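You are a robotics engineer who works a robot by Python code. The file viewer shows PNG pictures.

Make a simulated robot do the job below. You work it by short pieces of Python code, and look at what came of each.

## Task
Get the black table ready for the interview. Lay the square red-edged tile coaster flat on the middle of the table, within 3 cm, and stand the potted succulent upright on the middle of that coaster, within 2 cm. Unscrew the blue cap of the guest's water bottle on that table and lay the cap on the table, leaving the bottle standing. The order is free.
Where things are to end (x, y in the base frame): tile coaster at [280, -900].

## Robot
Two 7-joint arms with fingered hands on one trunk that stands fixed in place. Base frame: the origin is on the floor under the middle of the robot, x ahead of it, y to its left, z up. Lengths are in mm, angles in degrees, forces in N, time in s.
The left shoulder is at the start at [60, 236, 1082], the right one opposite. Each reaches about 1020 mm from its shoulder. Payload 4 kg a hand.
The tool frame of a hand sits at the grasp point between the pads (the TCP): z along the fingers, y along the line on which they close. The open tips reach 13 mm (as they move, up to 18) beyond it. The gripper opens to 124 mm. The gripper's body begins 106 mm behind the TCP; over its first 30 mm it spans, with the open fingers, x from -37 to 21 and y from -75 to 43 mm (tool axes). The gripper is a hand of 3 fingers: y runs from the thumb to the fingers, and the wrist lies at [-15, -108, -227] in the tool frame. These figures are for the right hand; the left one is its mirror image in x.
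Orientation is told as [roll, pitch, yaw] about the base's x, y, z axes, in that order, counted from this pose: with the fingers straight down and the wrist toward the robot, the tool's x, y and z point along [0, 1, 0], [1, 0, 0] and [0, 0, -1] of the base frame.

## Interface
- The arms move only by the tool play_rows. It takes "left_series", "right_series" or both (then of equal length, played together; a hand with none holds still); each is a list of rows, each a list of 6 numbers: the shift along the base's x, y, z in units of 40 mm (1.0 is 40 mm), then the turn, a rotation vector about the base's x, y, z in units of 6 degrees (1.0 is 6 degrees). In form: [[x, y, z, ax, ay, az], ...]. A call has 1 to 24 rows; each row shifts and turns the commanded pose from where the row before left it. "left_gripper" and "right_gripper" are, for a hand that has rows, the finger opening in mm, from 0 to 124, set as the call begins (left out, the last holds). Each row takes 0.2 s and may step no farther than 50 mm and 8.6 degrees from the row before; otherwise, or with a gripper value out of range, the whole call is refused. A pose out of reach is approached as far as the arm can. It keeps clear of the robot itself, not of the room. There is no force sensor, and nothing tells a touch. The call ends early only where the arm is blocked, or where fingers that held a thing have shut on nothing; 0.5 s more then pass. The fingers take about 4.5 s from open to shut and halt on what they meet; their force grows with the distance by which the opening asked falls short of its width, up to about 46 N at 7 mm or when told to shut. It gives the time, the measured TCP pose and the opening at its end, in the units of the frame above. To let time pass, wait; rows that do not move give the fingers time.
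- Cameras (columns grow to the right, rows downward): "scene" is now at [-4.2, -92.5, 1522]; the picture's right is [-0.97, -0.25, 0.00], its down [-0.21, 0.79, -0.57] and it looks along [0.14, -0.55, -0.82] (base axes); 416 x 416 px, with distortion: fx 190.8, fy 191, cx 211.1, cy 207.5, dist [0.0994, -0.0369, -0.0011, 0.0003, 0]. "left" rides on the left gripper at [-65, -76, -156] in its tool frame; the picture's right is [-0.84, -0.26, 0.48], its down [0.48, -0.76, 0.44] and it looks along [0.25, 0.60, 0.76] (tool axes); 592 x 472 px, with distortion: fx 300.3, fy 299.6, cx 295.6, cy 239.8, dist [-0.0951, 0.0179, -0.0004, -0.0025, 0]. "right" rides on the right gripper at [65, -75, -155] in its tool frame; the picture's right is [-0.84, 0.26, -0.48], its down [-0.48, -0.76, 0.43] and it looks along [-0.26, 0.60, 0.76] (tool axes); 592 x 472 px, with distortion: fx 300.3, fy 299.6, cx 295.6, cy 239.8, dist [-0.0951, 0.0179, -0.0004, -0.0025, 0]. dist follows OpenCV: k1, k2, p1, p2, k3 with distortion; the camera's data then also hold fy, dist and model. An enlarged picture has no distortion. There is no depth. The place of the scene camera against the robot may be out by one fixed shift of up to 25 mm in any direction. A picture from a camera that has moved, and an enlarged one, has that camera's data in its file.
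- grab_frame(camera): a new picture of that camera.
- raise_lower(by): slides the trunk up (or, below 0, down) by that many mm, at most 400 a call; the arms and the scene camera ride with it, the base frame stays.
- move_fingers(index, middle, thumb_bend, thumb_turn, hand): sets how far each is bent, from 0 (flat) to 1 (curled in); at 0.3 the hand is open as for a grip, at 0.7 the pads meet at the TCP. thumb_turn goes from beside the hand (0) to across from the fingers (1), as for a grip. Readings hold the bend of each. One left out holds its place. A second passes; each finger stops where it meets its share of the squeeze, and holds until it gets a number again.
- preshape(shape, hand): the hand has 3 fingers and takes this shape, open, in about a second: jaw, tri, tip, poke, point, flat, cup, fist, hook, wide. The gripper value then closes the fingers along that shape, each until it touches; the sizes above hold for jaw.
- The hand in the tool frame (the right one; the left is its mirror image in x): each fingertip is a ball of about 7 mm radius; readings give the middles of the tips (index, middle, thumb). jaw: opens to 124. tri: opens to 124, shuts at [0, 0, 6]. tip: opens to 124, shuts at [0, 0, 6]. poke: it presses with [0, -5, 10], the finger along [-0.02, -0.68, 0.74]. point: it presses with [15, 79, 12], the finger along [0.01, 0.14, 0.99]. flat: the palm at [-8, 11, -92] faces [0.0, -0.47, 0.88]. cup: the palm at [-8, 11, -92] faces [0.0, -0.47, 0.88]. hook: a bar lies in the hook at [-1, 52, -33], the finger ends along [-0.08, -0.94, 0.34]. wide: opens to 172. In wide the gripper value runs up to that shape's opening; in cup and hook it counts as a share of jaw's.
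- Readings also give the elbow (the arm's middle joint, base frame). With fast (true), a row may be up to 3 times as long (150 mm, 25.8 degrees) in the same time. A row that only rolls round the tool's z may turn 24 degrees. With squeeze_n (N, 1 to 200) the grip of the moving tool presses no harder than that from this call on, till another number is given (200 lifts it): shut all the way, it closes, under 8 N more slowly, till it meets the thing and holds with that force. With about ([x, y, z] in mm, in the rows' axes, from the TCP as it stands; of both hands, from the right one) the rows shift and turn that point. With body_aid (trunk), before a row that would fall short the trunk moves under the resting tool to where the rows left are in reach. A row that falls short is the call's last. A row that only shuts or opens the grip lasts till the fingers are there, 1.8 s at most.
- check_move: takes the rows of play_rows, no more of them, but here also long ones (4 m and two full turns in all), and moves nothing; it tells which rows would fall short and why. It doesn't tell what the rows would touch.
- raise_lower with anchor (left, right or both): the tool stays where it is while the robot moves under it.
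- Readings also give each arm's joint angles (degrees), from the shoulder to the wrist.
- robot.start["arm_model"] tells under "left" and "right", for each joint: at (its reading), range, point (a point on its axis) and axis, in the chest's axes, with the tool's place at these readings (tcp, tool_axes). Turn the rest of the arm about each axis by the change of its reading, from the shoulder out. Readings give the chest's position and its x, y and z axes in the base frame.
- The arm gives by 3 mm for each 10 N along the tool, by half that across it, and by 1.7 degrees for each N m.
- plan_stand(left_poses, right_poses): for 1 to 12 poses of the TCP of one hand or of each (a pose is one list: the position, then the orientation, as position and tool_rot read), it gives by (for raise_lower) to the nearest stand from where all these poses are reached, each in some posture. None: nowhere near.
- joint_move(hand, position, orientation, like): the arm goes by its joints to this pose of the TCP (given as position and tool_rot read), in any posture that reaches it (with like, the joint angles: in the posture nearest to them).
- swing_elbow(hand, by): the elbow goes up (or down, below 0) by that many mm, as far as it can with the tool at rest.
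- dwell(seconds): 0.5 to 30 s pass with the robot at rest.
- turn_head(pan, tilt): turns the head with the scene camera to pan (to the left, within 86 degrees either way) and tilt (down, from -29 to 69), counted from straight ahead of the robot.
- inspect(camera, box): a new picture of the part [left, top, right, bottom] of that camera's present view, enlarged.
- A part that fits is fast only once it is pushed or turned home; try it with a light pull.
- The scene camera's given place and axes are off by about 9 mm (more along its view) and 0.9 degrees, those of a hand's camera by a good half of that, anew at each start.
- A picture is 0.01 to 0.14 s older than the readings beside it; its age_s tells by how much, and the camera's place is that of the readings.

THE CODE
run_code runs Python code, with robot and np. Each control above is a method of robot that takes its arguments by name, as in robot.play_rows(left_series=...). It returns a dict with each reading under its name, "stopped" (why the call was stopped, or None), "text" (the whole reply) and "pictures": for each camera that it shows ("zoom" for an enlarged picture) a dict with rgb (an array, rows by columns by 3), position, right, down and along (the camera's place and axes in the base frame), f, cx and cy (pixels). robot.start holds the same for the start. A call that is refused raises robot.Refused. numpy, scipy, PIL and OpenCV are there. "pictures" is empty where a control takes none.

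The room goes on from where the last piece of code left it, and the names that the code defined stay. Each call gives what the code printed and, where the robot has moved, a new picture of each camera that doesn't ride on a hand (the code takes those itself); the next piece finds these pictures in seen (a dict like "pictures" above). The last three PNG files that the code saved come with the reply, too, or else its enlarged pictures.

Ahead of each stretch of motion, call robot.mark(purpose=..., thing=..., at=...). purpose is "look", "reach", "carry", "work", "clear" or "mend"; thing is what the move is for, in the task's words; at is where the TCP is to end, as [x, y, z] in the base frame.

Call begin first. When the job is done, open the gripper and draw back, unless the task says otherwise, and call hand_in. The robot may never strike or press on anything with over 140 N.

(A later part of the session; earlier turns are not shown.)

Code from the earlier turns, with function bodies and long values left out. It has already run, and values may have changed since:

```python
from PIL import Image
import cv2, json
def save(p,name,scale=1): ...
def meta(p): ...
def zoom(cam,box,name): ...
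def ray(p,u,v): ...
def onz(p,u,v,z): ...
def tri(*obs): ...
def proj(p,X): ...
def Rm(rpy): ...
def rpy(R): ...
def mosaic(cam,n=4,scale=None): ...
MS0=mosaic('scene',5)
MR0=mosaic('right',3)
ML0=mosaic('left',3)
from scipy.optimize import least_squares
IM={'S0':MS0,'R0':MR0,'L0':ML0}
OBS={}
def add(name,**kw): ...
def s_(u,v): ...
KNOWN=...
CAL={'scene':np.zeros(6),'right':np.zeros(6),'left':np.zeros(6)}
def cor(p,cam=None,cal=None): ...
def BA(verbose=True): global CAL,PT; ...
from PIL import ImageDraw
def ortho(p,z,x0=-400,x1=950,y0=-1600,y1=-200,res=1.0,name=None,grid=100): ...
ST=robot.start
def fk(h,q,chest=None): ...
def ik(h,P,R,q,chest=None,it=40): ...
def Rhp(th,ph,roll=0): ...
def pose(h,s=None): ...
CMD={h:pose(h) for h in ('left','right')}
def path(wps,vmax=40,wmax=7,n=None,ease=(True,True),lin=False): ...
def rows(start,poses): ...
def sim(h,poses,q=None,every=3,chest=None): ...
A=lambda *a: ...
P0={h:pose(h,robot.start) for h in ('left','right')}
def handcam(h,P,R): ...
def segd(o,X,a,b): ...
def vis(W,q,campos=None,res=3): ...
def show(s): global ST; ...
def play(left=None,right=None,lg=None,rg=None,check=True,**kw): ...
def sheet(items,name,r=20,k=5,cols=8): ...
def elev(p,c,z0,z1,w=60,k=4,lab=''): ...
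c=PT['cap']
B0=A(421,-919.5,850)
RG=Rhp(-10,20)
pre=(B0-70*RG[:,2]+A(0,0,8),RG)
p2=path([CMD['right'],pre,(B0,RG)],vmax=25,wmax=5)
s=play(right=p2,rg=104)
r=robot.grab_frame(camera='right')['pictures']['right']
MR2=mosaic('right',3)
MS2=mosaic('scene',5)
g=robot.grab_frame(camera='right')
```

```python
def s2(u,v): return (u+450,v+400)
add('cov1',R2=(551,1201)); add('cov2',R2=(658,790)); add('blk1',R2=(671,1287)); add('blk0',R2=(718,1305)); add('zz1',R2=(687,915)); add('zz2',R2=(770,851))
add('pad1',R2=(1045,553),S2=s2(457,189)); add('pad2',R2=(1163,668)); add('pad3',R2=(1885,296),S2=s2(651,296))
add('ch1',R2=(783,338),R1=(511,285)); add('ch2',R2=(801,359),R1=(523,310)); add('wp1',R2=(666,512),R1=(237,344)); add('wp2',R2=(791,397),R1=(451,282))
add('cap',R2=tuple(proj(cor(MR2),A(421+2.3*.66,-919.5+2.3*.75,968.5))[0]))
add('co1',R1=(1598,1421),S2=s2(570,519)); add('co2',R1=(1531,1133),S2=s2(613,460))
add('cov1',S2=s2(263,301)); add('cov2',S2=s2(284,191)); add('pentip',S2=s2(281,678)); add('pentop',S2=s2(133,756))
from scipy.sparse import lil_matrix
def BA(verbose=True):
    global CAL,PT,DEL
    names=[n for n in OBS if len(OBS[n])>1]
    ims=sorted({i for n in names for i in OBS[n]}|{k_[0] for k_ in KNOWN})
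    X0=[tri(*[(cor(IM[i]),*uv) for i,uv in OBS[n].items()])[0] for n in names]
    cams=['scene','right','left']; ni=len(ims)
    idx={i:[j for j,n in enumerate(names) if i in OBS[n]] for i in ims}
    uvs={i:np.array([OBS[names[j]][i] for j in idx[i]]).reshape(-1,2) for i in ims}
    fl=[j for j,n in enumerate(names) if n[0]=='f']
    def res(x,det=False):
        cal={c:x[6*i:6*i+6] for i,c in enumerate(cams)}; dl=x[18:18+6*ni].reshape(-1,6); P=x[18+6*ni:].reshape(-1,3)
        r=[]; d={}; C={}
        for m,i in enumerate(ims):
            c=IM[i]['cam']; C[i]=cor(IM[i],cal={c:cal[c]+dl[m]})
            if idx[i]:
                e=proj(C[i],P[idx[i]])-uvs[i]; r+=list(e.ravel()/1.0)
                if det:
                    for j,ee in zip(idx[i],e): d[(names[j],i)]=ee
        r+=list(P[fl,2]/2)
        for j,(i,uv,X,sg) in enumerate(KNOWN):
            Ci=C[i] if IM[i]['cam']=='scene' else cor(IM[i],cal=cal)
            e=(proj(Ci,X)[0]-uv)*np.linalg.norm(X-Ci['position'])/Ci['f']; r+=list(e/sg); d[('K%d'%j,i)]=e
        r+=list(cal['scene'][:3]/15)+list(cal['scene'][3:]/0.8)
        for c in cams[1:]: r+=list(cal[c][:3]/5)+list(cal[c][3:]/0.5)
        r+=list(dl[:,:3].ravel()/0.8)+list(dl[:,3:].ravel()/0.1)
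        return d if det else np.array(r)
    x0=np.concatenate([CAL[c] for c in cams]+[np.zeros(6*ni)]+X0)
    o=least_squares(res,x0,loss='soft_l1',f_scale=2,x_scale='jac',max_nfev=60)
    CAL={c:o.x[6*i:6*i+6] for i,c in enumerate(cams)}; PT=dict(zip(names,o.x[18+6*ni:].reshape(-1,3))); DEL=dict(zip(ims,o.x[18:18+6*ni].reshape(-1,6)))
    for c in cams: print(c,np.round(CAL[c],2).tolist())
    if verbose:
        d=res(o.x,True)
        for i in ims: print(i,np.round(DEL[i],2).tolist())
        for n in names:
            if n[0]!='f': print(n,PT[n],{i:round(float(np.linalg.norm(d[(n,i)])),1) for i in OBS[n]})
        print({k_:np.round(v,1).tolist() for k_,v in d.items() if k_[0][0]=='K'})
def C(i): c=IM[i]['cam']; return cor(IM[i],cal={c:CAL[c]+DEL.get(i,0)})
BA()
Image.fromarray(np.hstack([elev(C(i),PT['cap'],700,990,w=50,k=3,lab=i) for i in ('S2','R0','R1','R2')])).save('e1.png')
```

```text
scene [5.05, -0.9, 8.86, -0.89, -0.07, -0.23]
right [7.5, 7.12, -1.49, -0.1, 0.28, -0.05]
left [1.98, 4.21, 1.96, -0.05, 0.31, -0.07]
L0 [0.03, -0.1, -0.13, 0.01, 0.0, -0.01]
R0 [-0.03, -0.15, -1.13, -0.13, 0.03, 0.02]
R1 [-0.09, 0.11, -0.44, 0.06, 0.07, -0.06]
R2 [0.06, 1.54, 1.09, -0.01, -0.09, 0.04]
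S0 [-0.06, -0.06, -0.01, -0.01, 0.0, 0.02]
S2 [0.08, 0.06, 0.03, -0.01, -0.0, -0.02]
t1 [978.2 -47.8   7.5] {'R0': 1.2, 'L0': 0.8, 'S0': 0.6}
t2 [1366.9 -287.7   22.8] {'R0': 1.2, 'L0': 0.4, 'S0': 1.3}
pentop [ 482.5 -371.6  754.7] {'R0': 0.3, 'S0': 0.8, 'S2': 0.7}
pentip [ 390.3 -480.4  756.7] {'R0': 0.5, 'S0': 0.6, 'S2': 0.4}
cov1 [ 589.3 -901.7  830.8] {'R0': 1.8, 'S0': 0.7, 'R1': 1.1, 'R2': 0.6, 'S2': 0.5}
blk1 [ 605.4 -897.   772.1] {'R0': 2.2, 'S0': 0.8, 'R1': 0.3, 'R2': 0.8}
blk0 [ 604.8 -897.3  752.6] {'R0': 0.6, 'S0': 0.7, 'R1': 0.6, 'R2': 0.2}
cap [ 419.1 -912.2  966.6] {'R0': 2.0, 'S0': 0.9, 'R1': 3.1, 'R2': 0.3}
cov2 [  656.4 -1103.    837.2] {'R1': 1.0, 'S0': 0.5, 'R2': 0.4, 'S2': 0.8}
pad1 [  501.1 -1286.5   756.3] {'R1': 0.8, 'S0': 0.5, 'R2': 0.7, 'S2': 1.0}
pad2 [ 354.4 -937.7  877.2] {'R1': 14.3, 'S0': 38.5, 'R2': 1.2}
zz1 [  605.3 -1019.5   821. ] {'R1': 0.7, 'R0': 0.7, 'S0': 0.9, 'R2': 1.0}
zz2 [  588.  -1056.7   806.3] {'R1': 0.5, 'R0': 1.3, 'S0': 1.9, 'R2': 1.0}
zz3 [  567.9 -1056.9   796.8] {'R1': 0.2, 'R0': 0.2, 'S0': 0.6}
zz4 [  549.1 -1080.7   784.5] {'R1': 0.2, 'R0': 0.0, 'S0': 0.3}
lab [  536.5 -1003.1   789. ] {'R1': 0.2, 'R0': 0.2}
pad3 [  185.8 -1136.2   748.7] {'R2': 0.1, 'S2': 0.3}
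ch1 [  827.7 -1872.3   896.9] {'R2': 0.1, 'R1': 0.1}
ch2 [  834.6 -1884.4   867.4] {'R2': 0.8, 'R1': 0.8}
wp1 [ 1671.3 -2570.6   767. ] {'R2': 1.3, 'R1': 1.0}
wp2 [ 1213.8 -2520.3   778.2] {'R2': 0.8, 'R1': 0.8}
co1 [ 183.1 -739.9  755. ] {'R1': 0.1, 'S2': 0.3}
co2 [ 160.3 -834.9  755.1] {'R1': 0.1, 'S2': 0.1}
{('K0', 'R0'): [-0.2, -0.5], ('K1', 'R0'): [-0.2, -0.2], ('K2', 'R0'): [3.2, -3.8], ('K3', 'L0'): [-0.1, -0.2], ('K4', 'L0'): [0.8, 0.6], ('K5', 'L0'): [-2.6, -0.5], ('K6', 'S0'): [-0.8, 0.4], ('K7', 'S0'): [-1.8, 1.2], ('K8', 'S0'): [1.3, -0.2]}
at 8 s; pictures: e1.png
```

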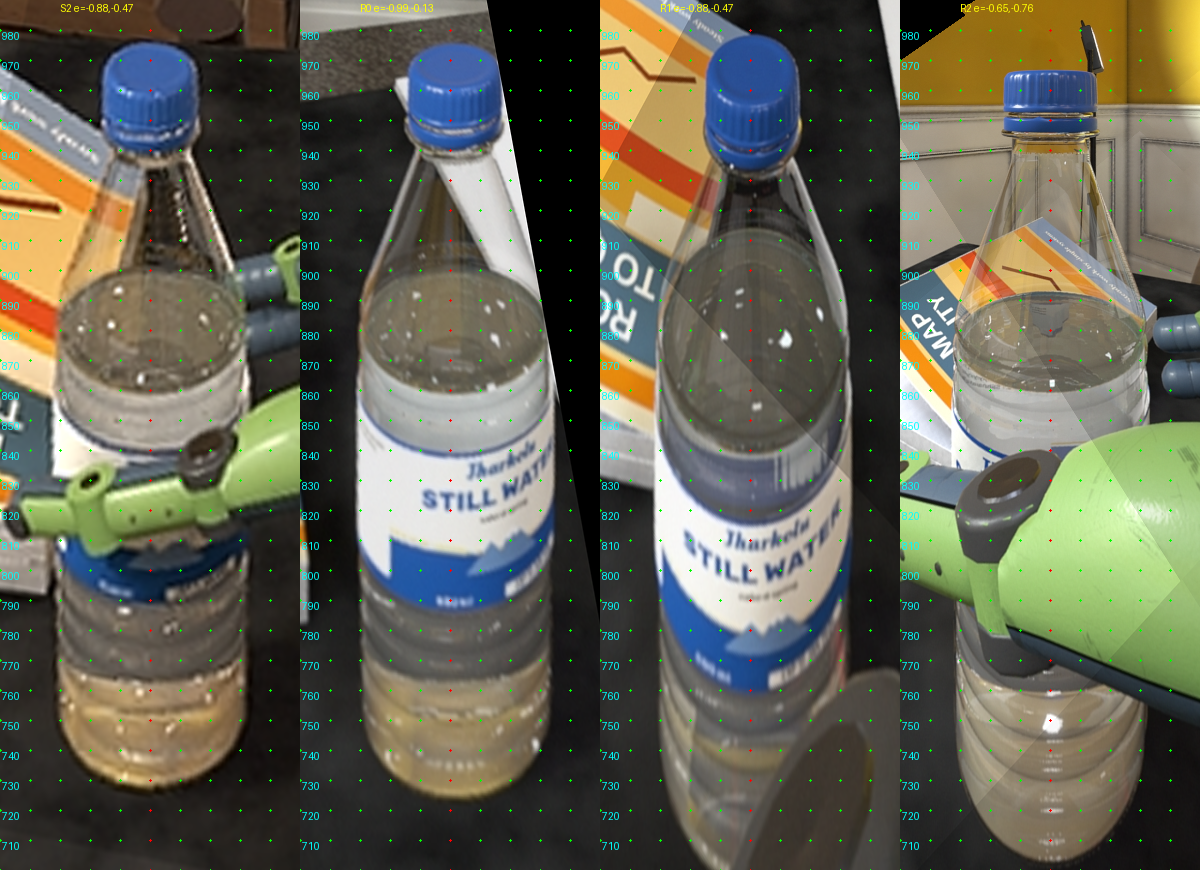

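```python
del OBS['pad2']['R2']
BA()
Image.fromarray(np.hstack([elev(C(i),PT['cap'],700,990,w=50,k=4,lab=i) for i in ('S2','R0','R1','R2')])).save('e1.png')
p,R=pose('right'); print('bottle axis in tool',R.T@(A(*PT['cap'][:2],p[2])-p))
print(handcam('right',p,R)['position'],cor(MR2)['position'])
```

```text
scene [5.9, 1.1, 8.33, -0.83, -0.12, -0.1]
right [6.91, 7.11, -1.86, -0.07, 0.38, -0.0]
left [2.12, 4.73, 1.71, 0.09, 0.27, -0.05]
L0 [0.01, -0.12, -0.17, 0.02, -0.0, -0.01]
R0 [0.06, -0.21, -1.53, -0.11, 0.02, 0.06]
R1 [-0.39, 0.28, 0.07, 0.06, 0.05, -0.03]
R2 [-0.0, 0.94, 0.61, -0.0, -0.09, -0.01]
S0 [0.01, -0.06, -0.02, -0.01, -0.0, 0.03]
S2 [0.01, 0.06, 0.04, 0.0, -0.0, -0.03]
t1 [981.1 -48.    7.8] {'R0': 1.2, 'L0': 0.8, 'S0': 0.6}
t2 [1369.7 -288.6   24. ] {'R0': 1.1, 'L0': 0.4, 'S0': 1.2}
pentop [ 483.2 -371.3  754.3] {'R0': 0.2, 'S0': 0.9, 'S2': 0.7}
pentip [ 390.7 -480.1  756.2] {'R0': 0.5, 'S0': 0.6, 'S2': 0.4}
cov1 [ 589.  -901.9  831.5] {'R0': 1.8, 'S0': 0.6, 'R1': 1.2, 'R2': 0.6, 'S2': 0.6}
blk1 [ 605.2 -897.3  772.6] {'R0': 2.1, 'S0': 0.8, 'R1': 0.2, 'R2': 0.8}
blk0 [ 604.7 -897.5  753.1] {'R0': 0.5, 'S0': 0.5, 'R1': 0.6, 'R2': 0.2}
cap [ 418.4 -911.6  967.5] {'R0': 2.3, 'S0': 0.7, 'R1': 1.1, 'R2': 0.5}
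cov2 [  655.7 -1103.2   837.8] {'R1': 0.6, 'S0': 0.5, 'R2': 0.2, 'S2': 0.5}
pad1 [  499.8 -1285.4   757.5] {'R1': 0.6, 'S0': 0.5, 'R2': 0.3, 'S2': 1.2}
pad2 [  382.  -1035.7   754.1] {'R1': 0.3, 'S0': 0.6}
zz1 [  604.7 -1019.6   821.7] {'R1': 0.4, 'R0': 0.9, 'S0': 0.7, 'R2': 0.8}
zz2 [  587.4 -1056.8   807. ] {'R1': 0.4, 'R0': 1.5, 'S0': 1.8, 'R2': 0.9}
zz3 [  567.1 -1056.3   798. ] {'R1': 0.1, 'R0': 0.1, 'S0': 0.5}
zz4 [  548.2 -1080.    785.7] {'R1': 0.1, 'R0': 0.1, 'S0': 0.1}
lab [  535.9 -1002.6   790.1] {'R1': 0.1, 'R0': 0.2}
pad3 [  185.1 -1135.4   750.2] {'R2': 0.2, 'S2': 1.1}
ch1 [  825.  -1870.8   897.4] {'R2': 0.1, 'R1': 0.1}
ch2 [  831.9 -1883.    867.9] {'R2': 0.8, 'R1': 0.8}
wp1 [ 1670.2 -2575.6   765.9] {'R2': 1.0, 'R1': 0.8}
wp2 [ 1210.9 -2521.9   777.9] {'R2': 1.0, 'R1': 0.9}
co1 [ 183.4 -739.7  753.7] {'R1': 0.2, 'S2': 0.7}
co2 [ 160.3 -835.   753.8] {'R1': 0.1, 'S2': 0.4}
{('K0', 'R0'): [-0.0, -0.3], ('K1', 'R0'): [-0.0, -0.0], ('K2', 'R0'): [3.7, -3.8], ('K3', 'L0'): [-0.1, -0.1], ('K4', 'L0'): [0.9, 0.7], ('K5', 'L0'): [-2.6, -0.8], ('K6', 'S0'): [-0.8, 0.1], ('K7', 'S0'): [-1.8, 0.9], ('K8', 'S0'): [1.0, -0.9]}
bottle axis in tool [-0.6 -6.8 -1.6]
[ 305.8 -816.7  958.6] [ 307.5 -817.8  958.7]
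at 8 s; pictures: e1.png
```

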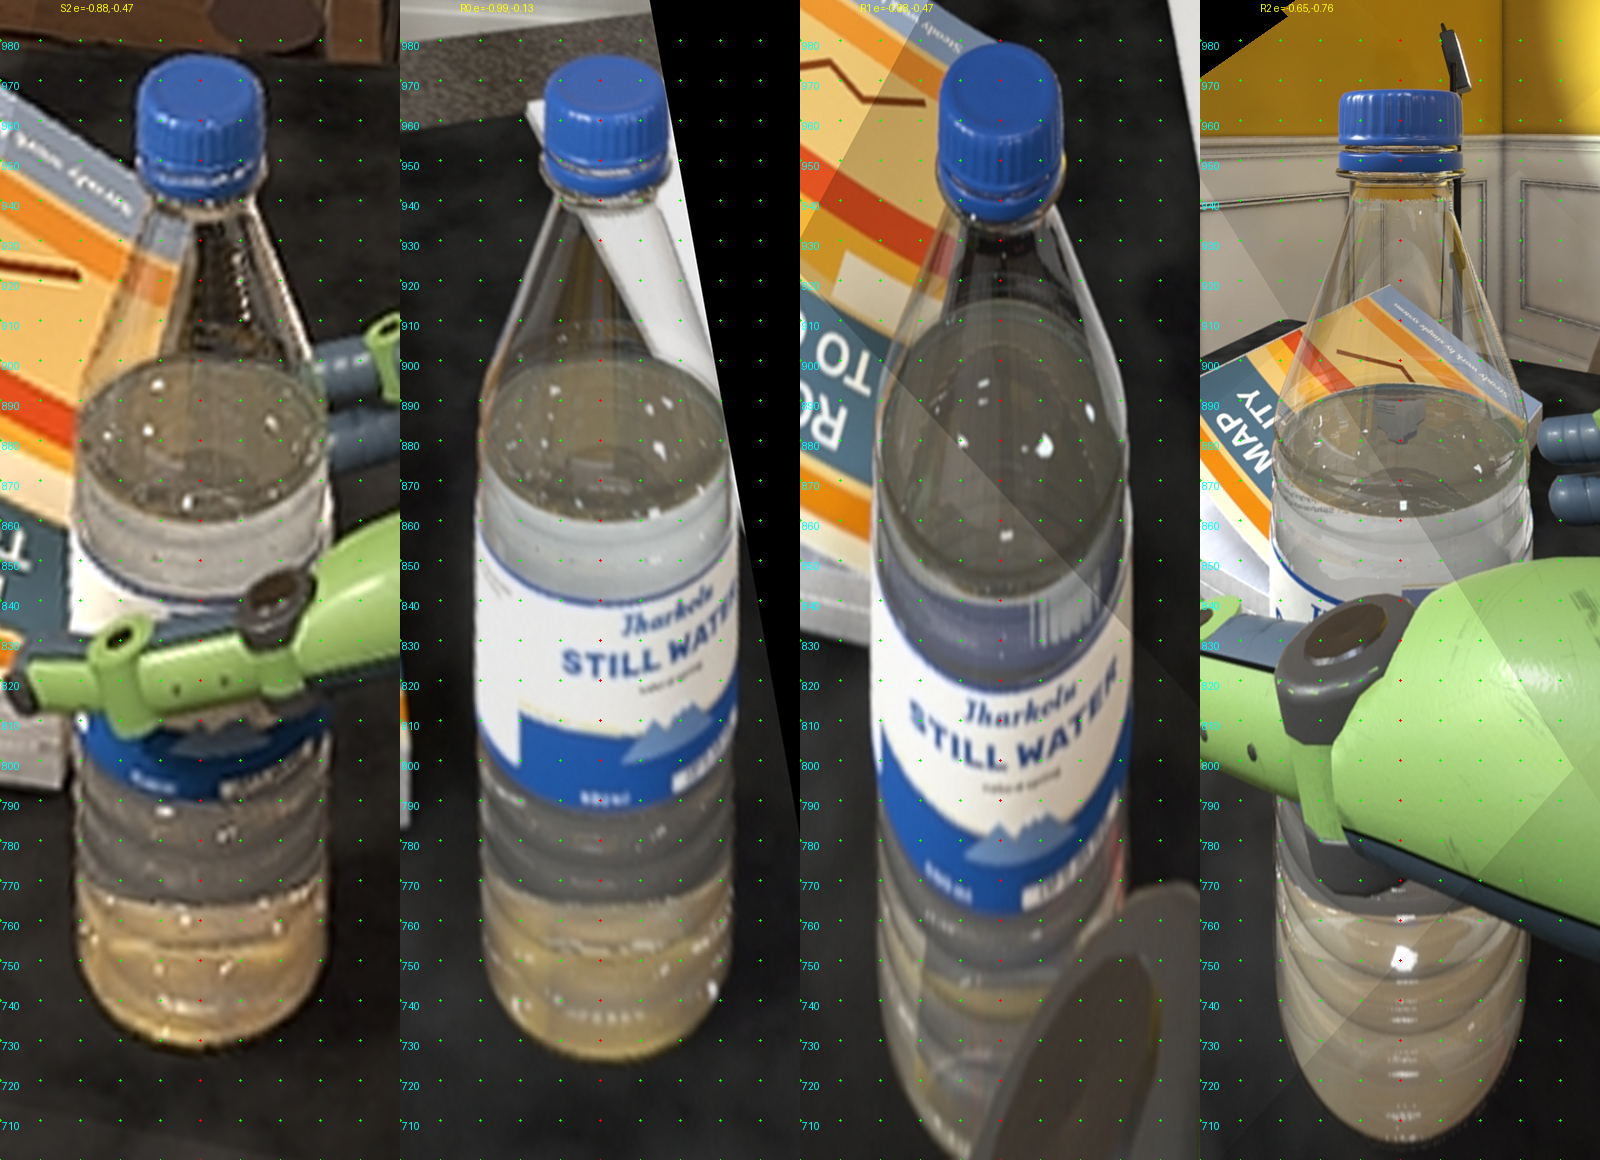

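```python
def tool_now(h):
    p=robot.grab_frame(camera=h)['pictures'][h]; m=MR0 if h=='right' else ML0; p0,r0=P0[h]
    A1=np.stack([p['right'],p['down'],p['along']],1); A0=np.stack([m['right'],m['down'],m['along']],1)
    U,_,Vt=np.linalg.svd(A1@A0.T); D=U@Vt
    return np.array(p['position'])+D@(p0-m['position']), D@r0
print(tool_now('right')[0],rpy(tool_now('right')[1]))
B0=A(418.5,-912.3,850)
robot.mark(purpose='reach',thing="guest's water bottle",at=B0.tolist())
pp=path([CMD['right'],(B0,RG)],n=3)
s=play(right=pp+[pp[-1]]*7,rg=0,squeeze_n=32)
print(s['right_fingertips'],s['right_bend'])
```

```text
[ 420.8 -919.6  851.5] [  69.8    0.1 -100.1]
t 10.3 stopped None chest [1.7, -1.7, 1083.0]
left [ 653.   -88.7 1126.2] [0.1, 0.0, 0.0] dP [-0.4  0.3  0.2] dR [0. 0. 0.] open 123.5 q [-43.2, 37.3, -7.6, 81.5, -43.4, 49.0, 56.8] elb [263.4, 167.0, 1422.5]
right [ 415.3 -910.5  852.7] [69.7, 0.0, -100.1] dP [-3.2  1.8  2.7] dR [ 0.1  0.3 -0.1] open 75.2 q [-62.4, -71.3, -105.1, 95.1, -13.5, -27.6, 9.4] elb [-82.4, -609.1, 1070.5]
[[7.9, 35.7, 4.9], [-9.3, 37.1, 3.8], [0.3, -43.2, 6.9]] [0.51, 0.51, 0.41, 1.0]
at 10 s; pictures: scene
```

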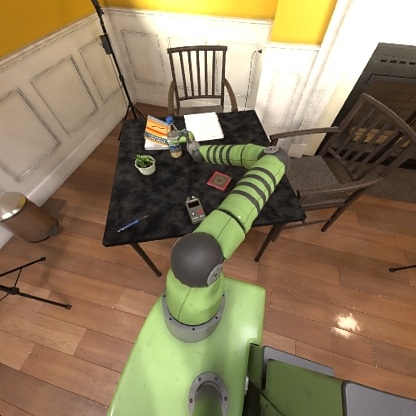

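```python
MR3=mosaic('right',3); T3=tool_now('right'); print(T3[0],rpy(T3[1]))
save(MR3,'mr3.png',0.5)
Image.fromarray(np.hstack([elev(cor(m),PT['cap'],700,990,w=50,k=3) for m in (MR2,MR3)])).save('e1.png')
```

```text
[ 418.4 -911.8  853.3] [  69.7    0.  -100.1]
at 10 s; pictures: mr3.png, e1.png
```

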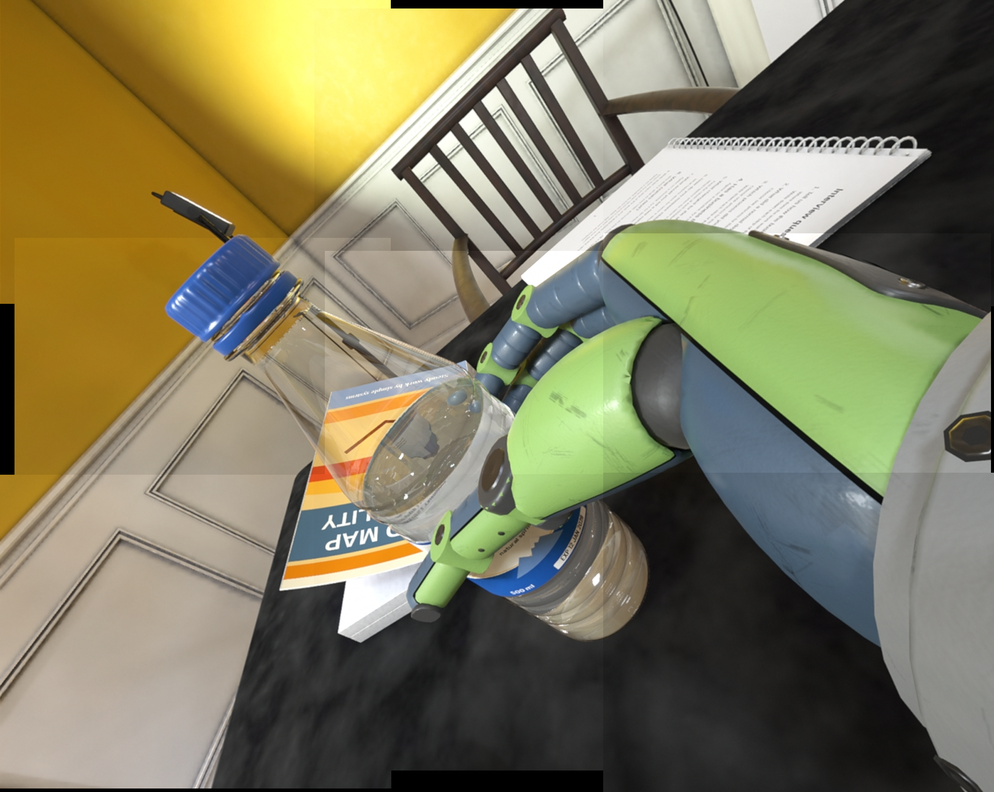

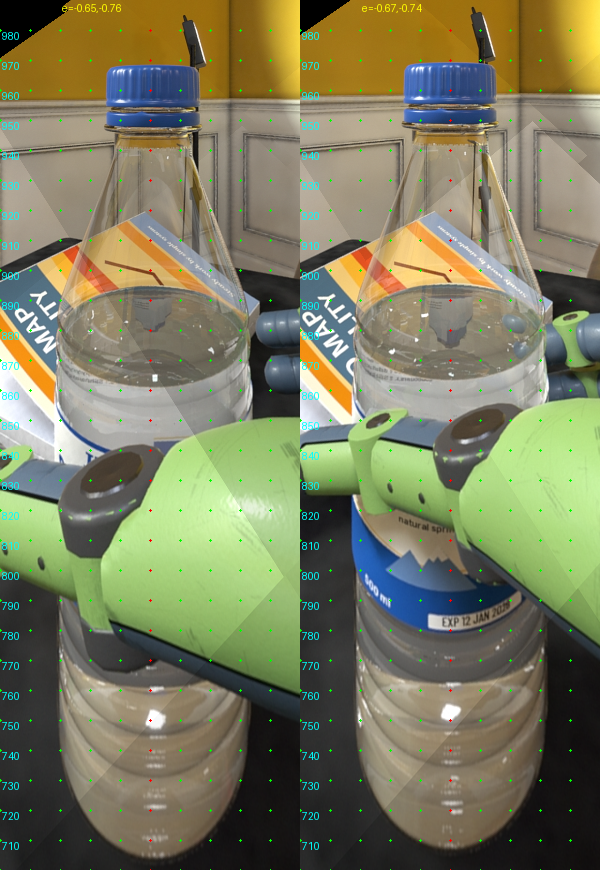

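```python
B1=A(343,-442,850); RU=Rhp(50,20)
pr=path([CMD['right'],(B0+A(0,3,25),RG),(A(405,-840,890),Rhp(-2,20)),(A(350,-490,890),Rhp(45,20)),(B1+A(0,0,22),RU),(B1+A(0,0,6),RU)],vmax=30,wmax=6,n=24)
PSI0=-145
pl=path([CMD['left'],(A(350,-425,1065),Rm([0,0,PSI0]))],n=24)
q=sim('right',pr,every=6); ql=sim('left',pl,every=6)
robot.mark(purpose='carry',thing="guest's water bottle",at=B1.tolist())
s=play(right=pr,left=pl,lg=60)
print(s['right_fingertips'],s['right_bend'],s['left_fingertips'])
MR4=mosaic('right',3); ML4=mosaic('left',3); T4=tool_now('right'); print(T4[0],rpy(T4[1]),tool_now('left')[0])
save(MR4,'mr4.png',0.5); save(ML4,'ml4.png')
```

```text
0 [ 418. -912.  858.] q [ -63.  -71. -105.   95.  -13.  -27.    9.] err 0.0 elb [ -80. -610. 1073.] wr [ 222. -768.  922.]
6 [ 397. -797.  890.] q [ -51.  -70. -100.  111.  -20.  -20.    9.] err 0.0 elb [-148. -577. 1096.] wr [ 173. -704.  953.]
12 [ 375. -656.  890.] q [-41. -76. -96. 124. -29.  -5.   6.] err 0.0 elb [-206. -534. 1072.] wr [ 132. -640.  953.]
18 [ 354. -516.  890.] q [-36. -80. -96. 134. -33.   9.   1.] err 0.0 elb [-233. -505. 1052.] wr [ 119. -579.  953.]
23 [ 343. -442.  856.] q [ -36.  -84. -102.  138.  -37.   12.   -4.] err 0.0 elb [-236. -498. 1024.] wr [ 120. -540.  919.]
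0 [ 649.  -94. 1125.] q [-43.  38.  -7.  82. -43.  48.  55.] err 0.0 elb [ 263.  164. 1420.] wr [ 542.  -75. 1352.]
6 [ 570. -181. 1109.] q [-35.  36.  11.  88. -37.  37.  24.] err 0.0 elb [ 274.  188. 1417.] wr [ 497. -101. 1336.]
12 [ 488. -272. 1093.] q [-25.  47.  35.  83. -29.  41. -14.] err 0.0 elb [ 333.  175. 1369.] wr [ 482. -164. 1320.]
18 [ 406. -363. 1076.] q [-30.  66.  50.  65. -26.  61. -47.] err 0.0 elb [ 368.   83. 1288.] wr [ 470. -276. 1303.]
23 [ 350. -425. 1065.] q [-44.  80.  55.  38. -26.  83. -69.] err 0.0 elb [ 323.  -29. 1228.] wr [ 447. -376. 1292.]
t 16.7 stopped None chest [0.6, -2.1, 1080.6]
left [ 348.6 -423.7 1065.8] [-0.4, 0.1, -145.1] dP [-1.4  1.3  0.8] dR [ 0.4  0.1 -0.1] open 59.3 q [-43.7, 79.0, 53.4, 39.8, -24.3, 82.9, -69.4] elb [322.3, -27.5, 1229.9]
right [ 342.8 -442.   858. ] [69.3, 0.0, -40.1] dP [-0.2  0.   2. ] dR [-0.5  0.5 -0.1] open 54.8 q [-36.0, -82.7, -101.7, 138.8, -36.0, 11.2, -4.4] elb [-241.5, -499.5, 1035.5]
[[7.9, 30.9, 6.3], [-9.1, 30.1, 5.6], [-0.6, -40.9, 6.9]] [0.54, 0.55, 0.48, 1.0] [[-8.5, 36.2, 4.1], [8.6, 37.2, 5.4], [-0.1, -37.4, 7.3]]
[ 341.9 -440.8  858.6] [ 69.6  -0.  -40.1] [ 347.6 -423.4 1064. ]
at 17 s; pictures: scene, mr4.png, ml4.png
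```

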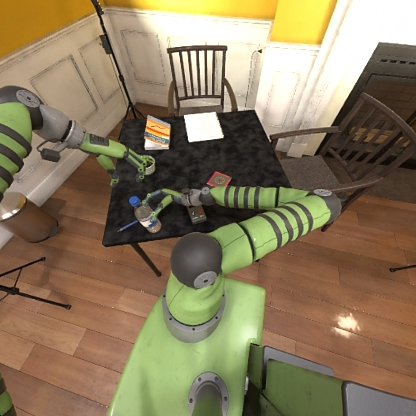

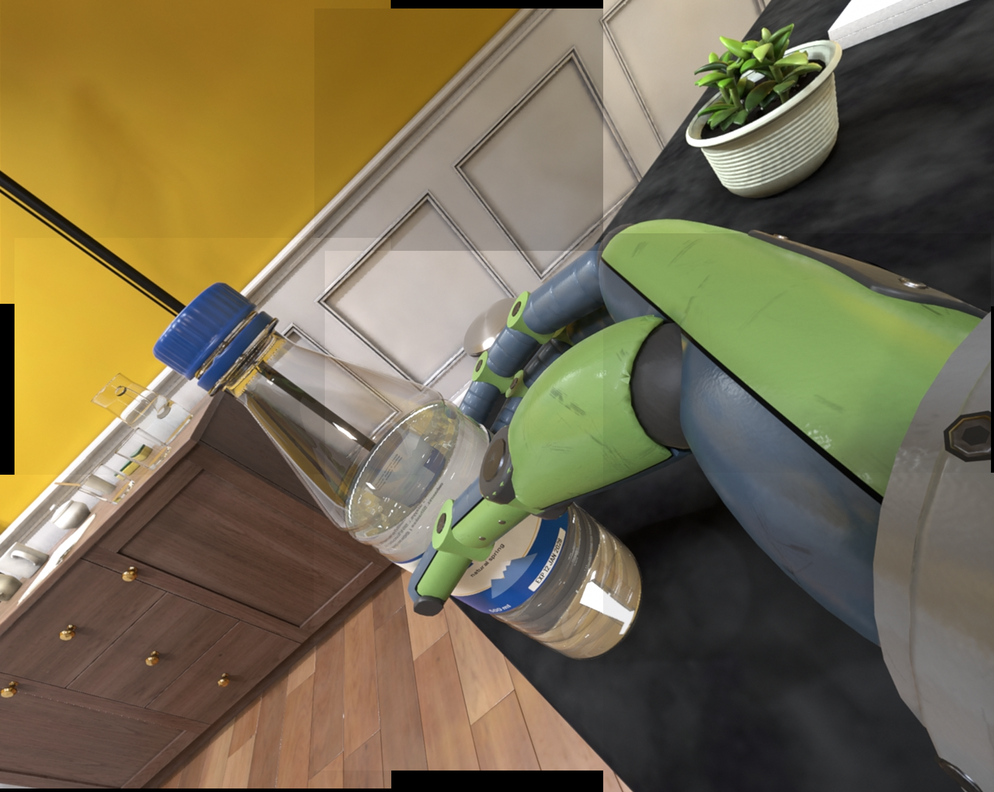

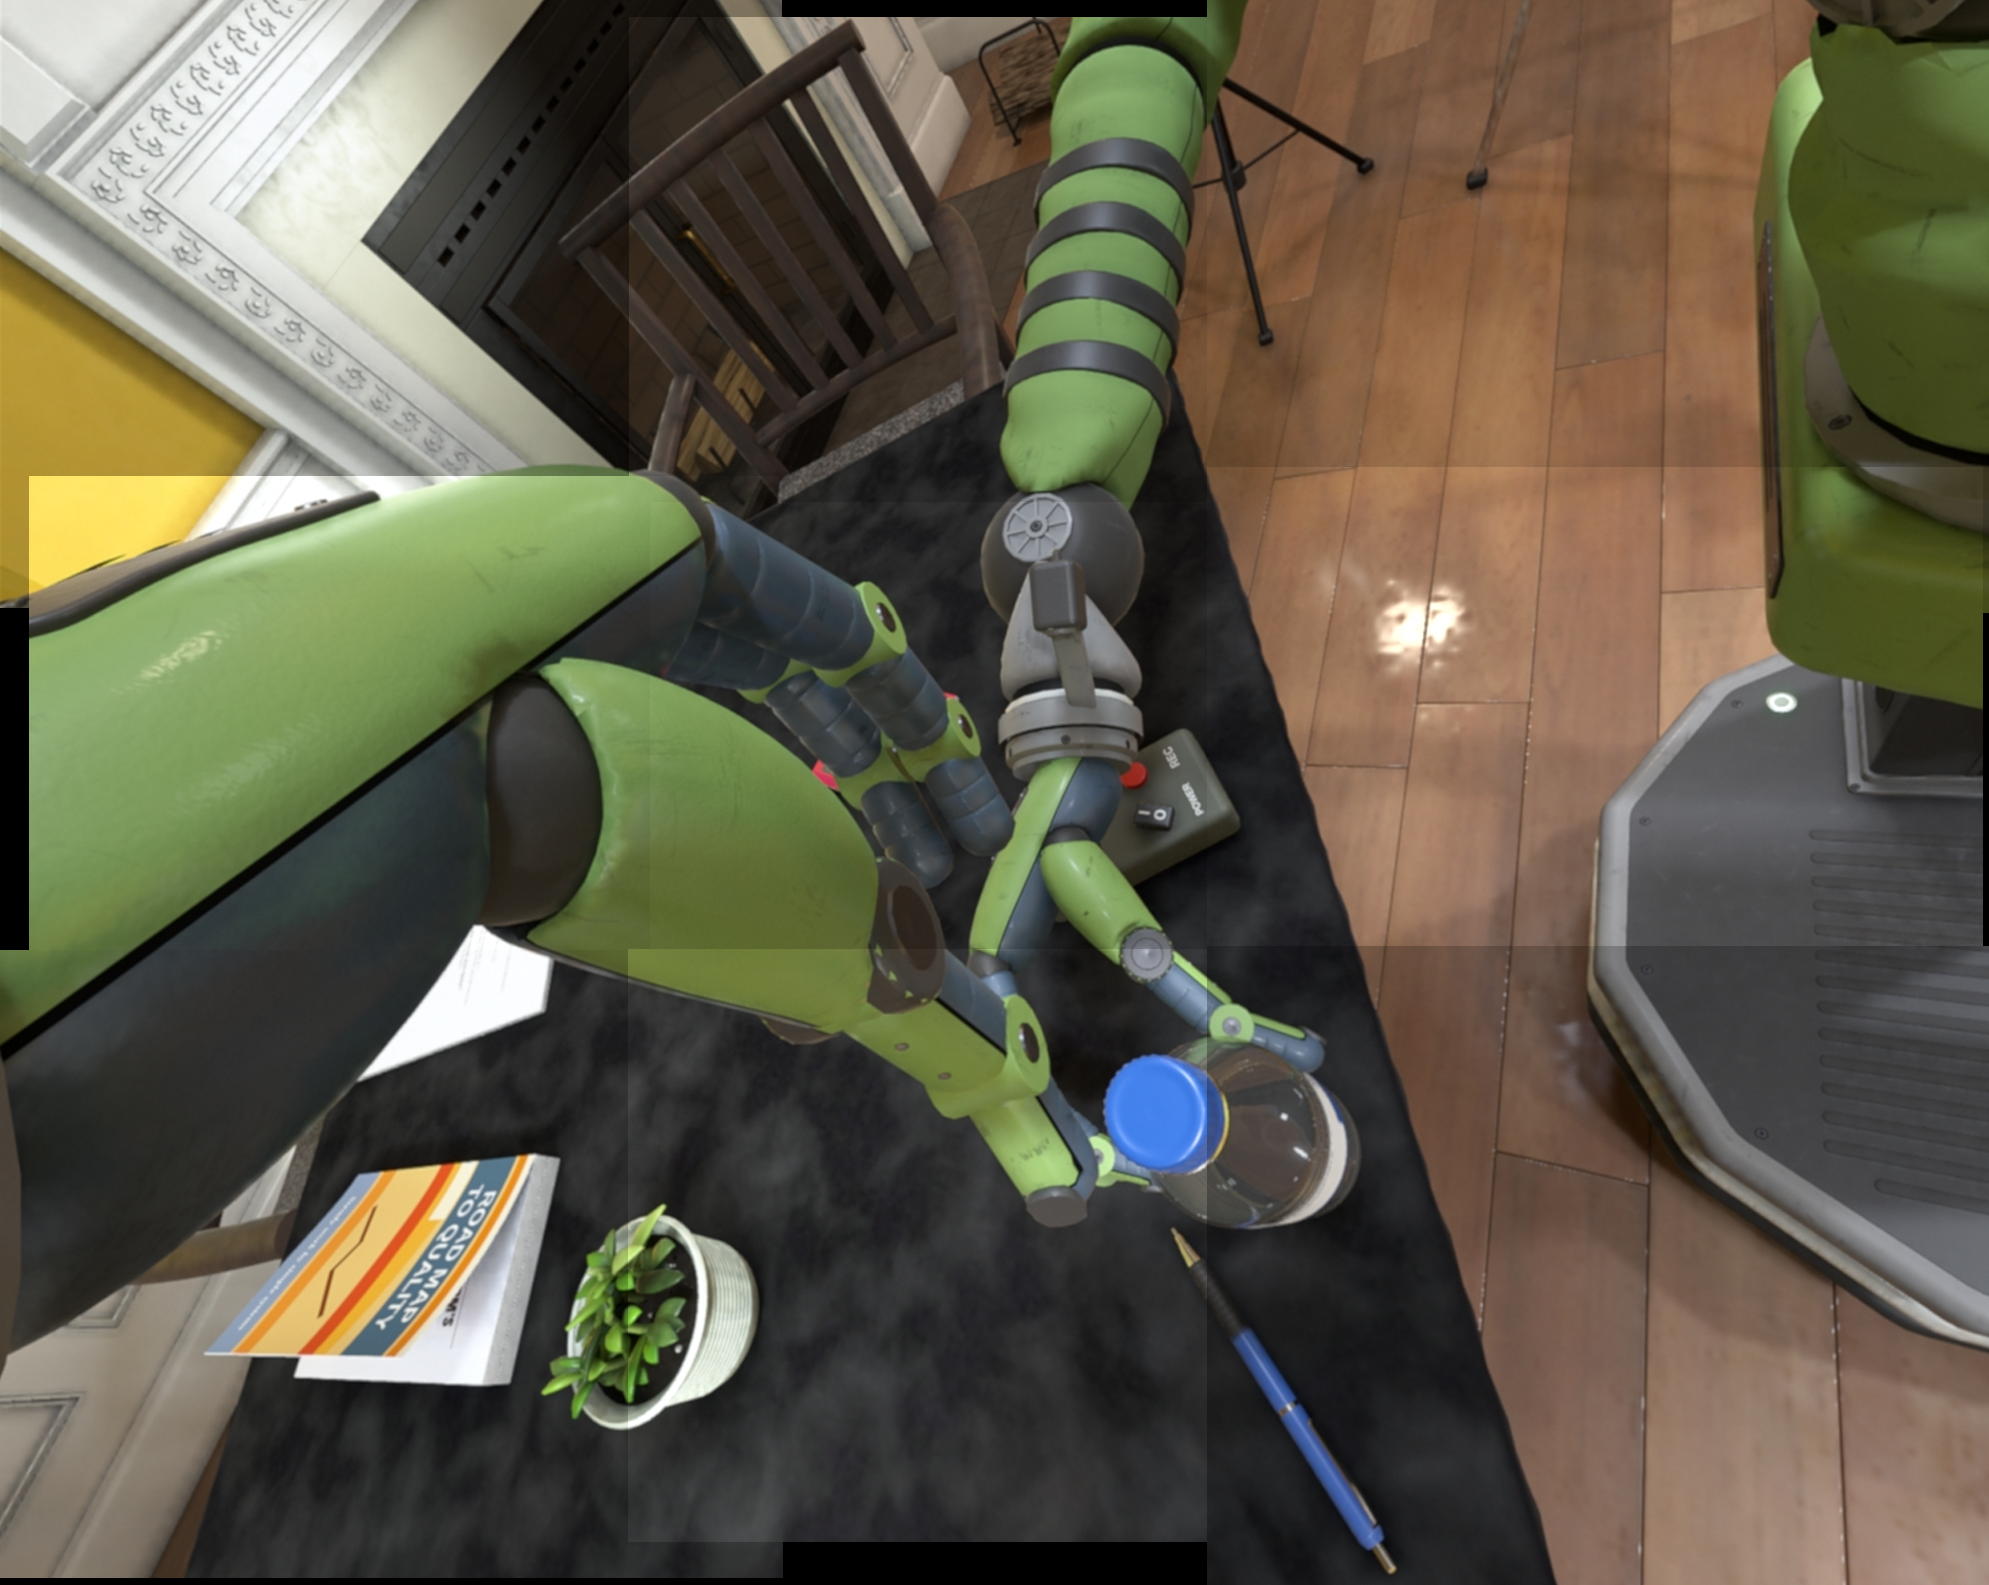

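```python
MS4=mosaic('scene',5); IM.update(R4=MR4,L4=ML4,S4=MS4); ST4=ST
Image.fromarray(MS4['rgb'][800:1300,500:1100]).resize((1200,1000),Image.LANCZOS).save('ms4c.png')
X,e=tri((cor(ML4),1157,1112),(cor(MR4),368,638)); print(X,e)
Image.fromarray(np.hstack([elev(cor(m),X,680,990,w=70,k=3) for m in (MS4,MR4)])).save('e1.png')
Image.fromarray(ML4['rgb'][850:1300,900:1450]).resize((1100,900),Image.LANCZOS).save('ml4c.png')
```

```text
[ 357.  -419.1  969. ] [0.1, 0.1]
at 17 s; pictures: ms4c.png, e1.png, ml4c.png
```

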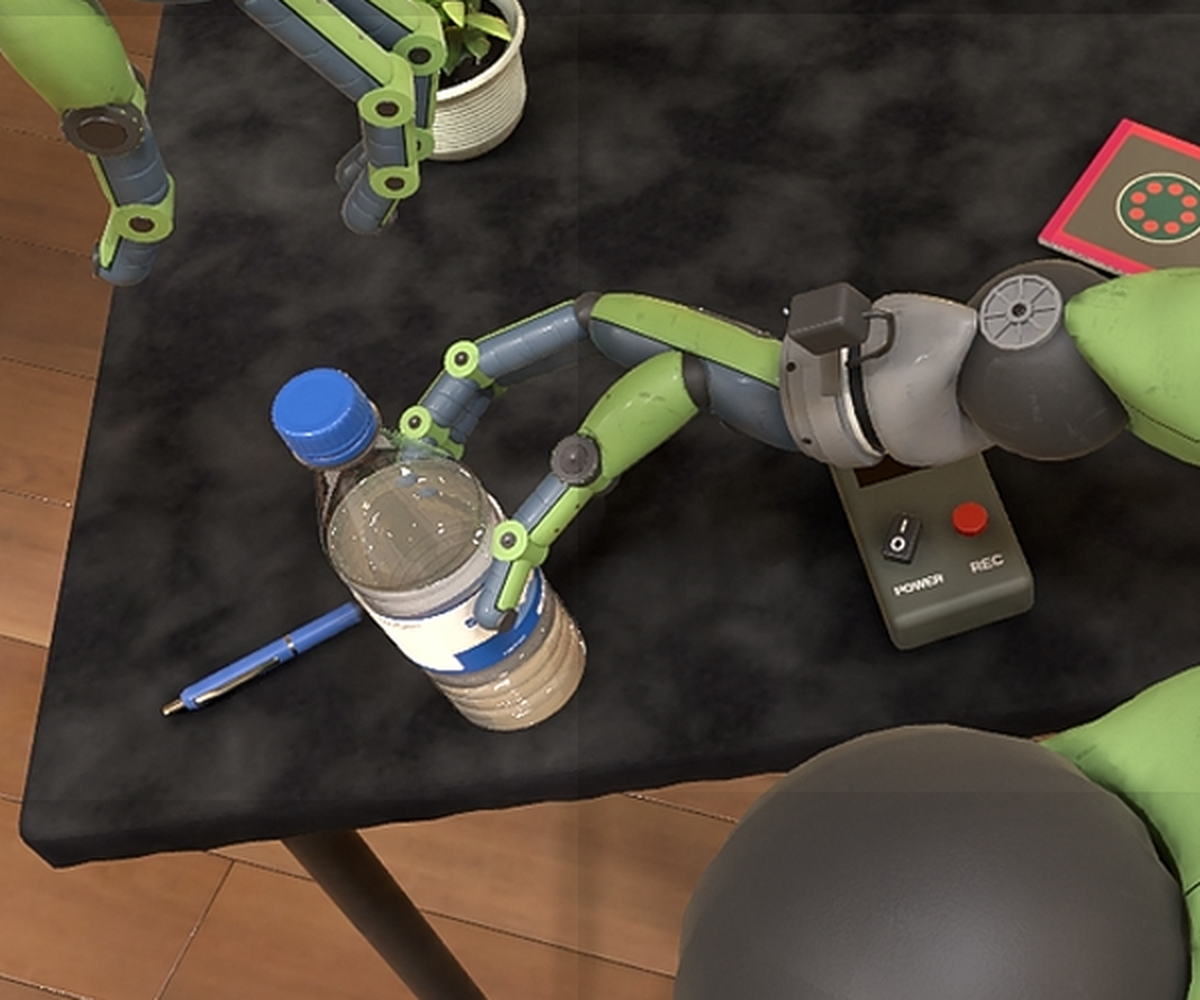

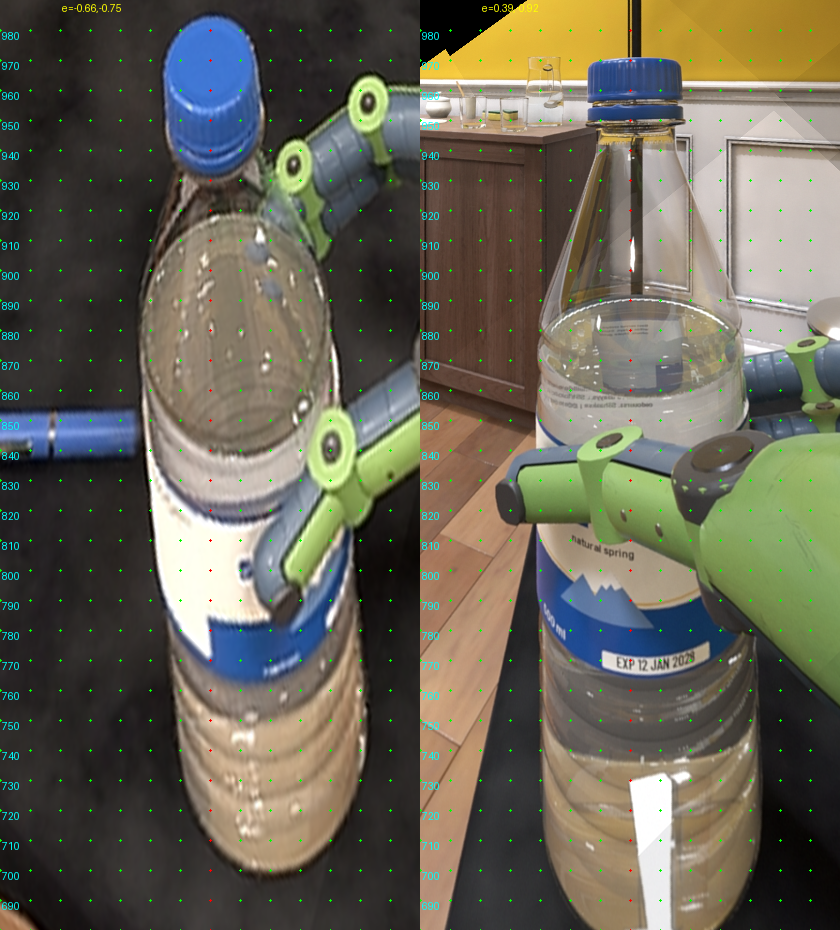

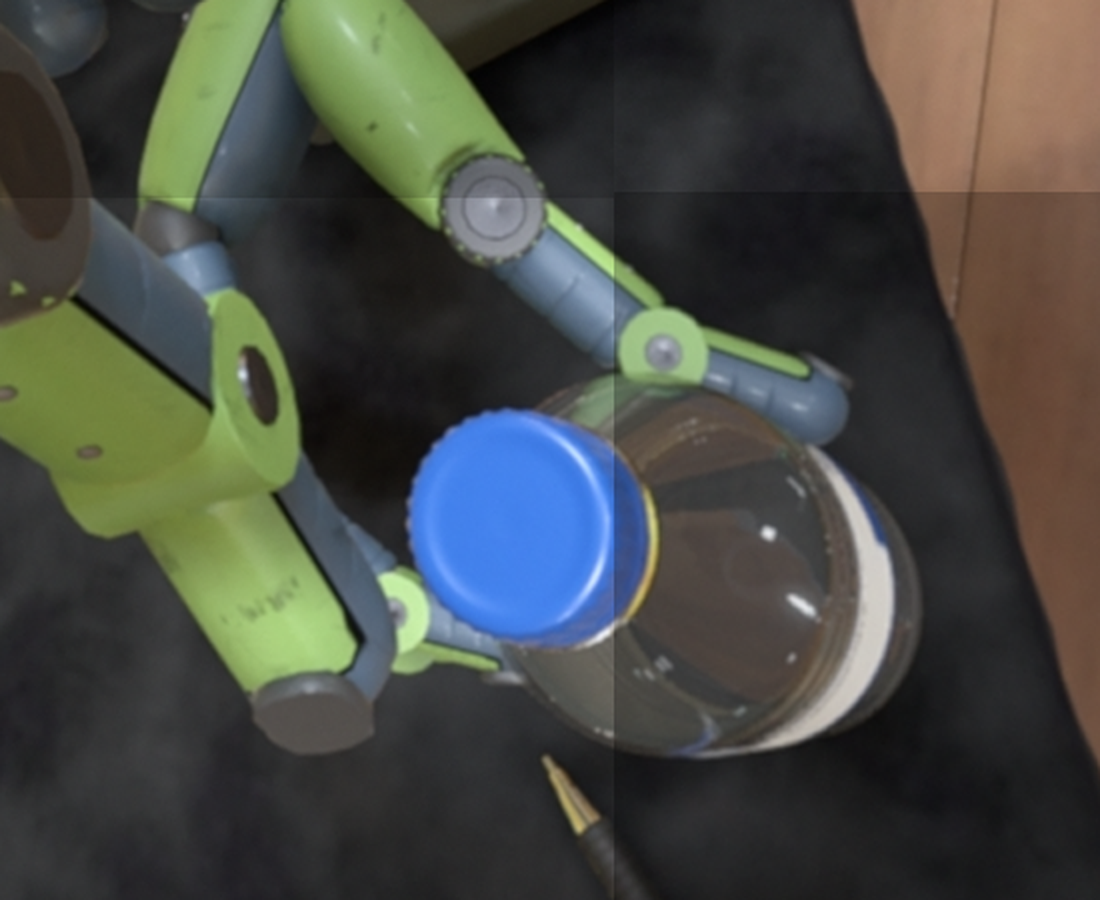

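```python
def s4(u,v): return (500+u/2,800+v/2)
def l4(u,v): return (900+u/2,850+v/2)
J={'tMCP':[s4(575,460),l4(494,207),(990,915)],'tIP':[s4(509,540),l4(663,353),(886,1048)],'iDIP':[s4(415,423),l4(392,612),(960,733)],'iPIP':[s4(461,358),None,(1034,616)],'iMCP':[s4(586,308),(988,965),None],'tCMC':[s4(695,380),(1068,838),None],'ttip':[s4(493,610),l4(818,415),None]}
Tp,TR=T4
for n,o in J.items():
    X,e=tri(*[(cor(m),*uv) for m,uv in zip((MS4,ML4,MR4),o) if uv is not None]); print(n,TR.T@(X-Tp),e)
# bottle axis fit by silhouettes
def plane_pts(p,c,pts,w,k,z1,off=0):
    c=np.array(c[:2]); d=c-p['position'][:2]; d/=np.linalg.norm(d); e=A(d[1],-d[0])
    return [A(*(c+e*((u-off)/k-w)),z1-v/k) for u,v in pts]
X=A(357,-419.1,969); ns=[]
for p,pts,off in ((cor(MS4),[(211,62),(274,740)],0),(cor(MR4),[(635,70),(651,780)],420)):
    a,b=plane_pts(p,X,pts,70,3,990,off); n=np.cross(a-p['position'],b-p['position']); n/=np.linalg.norm(n); ns.append((n,n@a))
for z in (970,855,750):
    xy=np.linalg.solve(np.array([n[:2] for n,_ in ns]),[d-n[2]*z for n,d in ns]); print(z,xy,TR.T@(A(*xy,z)-Tp))
# view of left hand in its own y-z plane from the scene camera, and of the right from the left camera
def toolplane(p,T,x=0,k=4):
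    Y,Z=np.meshgrid(np.arange(-100,100,1/k),np.arange(-130,60,1/k)); P=T[0]+np.stack([np.full(Y.size,x),Y.ravel(),Z.ravel()],1)@T[1].T
    uv=proj(p,P).astype(np.float32); im=Image.fromarray(cv2.remap(p['rgb'],uv[:,0].reshape(Y.shape),uv[:,1].reshape(Y.shape),cv2.INTER_CUBIC)); d=ImageDraw.Draw(im)
    for y in range(-100,100,10):
        for z in range(-130,60,10):
            u,v=(y+100)*k,(z+130)*k; d.ellipse([u-1,v-1,u+1,v+1],fill='red' if y==0 or z==0 else 'white')
    return np.asarray(im)
Image.fromarray(np.hstack([toolplane(cor(ML4),T4,5),toolplane(cor(MS4),T4,5)])).save('e1.png')
Image.fromarray(np.hstack([toolplane(cor(MS0),P0['right'],5),toolplane(cor(MR3),T3,5)])).save('e2.png')
```

```text
tMCP [ 15.6 -21.  -57.6] [0.9, 0.3, 1.2]
tIP [ 10.8 -27.6 -17. ] [0.3, 0.2, 0.2]
iDIP [ 17.3  43.2 -12.5] [0.8, 0.6, 0.8]
iPIP [ 19.5  52.8 -43.1] [0.7, 0.7]
iMCP [ 17.1  31.7 -95.5] [0.9, 0.9]
tCMC [  12.   -26.9 -114. ] [0.0, 0.0]
ttip [ -0.2 -41.3   7.9] [1.2, 1.2]
970 [ 358.2 -420.3] [113.5  -0.6 -14.3]
855 [ 349.2 -426.9] [ 1.9 -3.4 15.6]
750 [ 340.8 -432.9] [-100.    -5.9   42.9]
at 17 s; pictures: e1.png, e2.png
```

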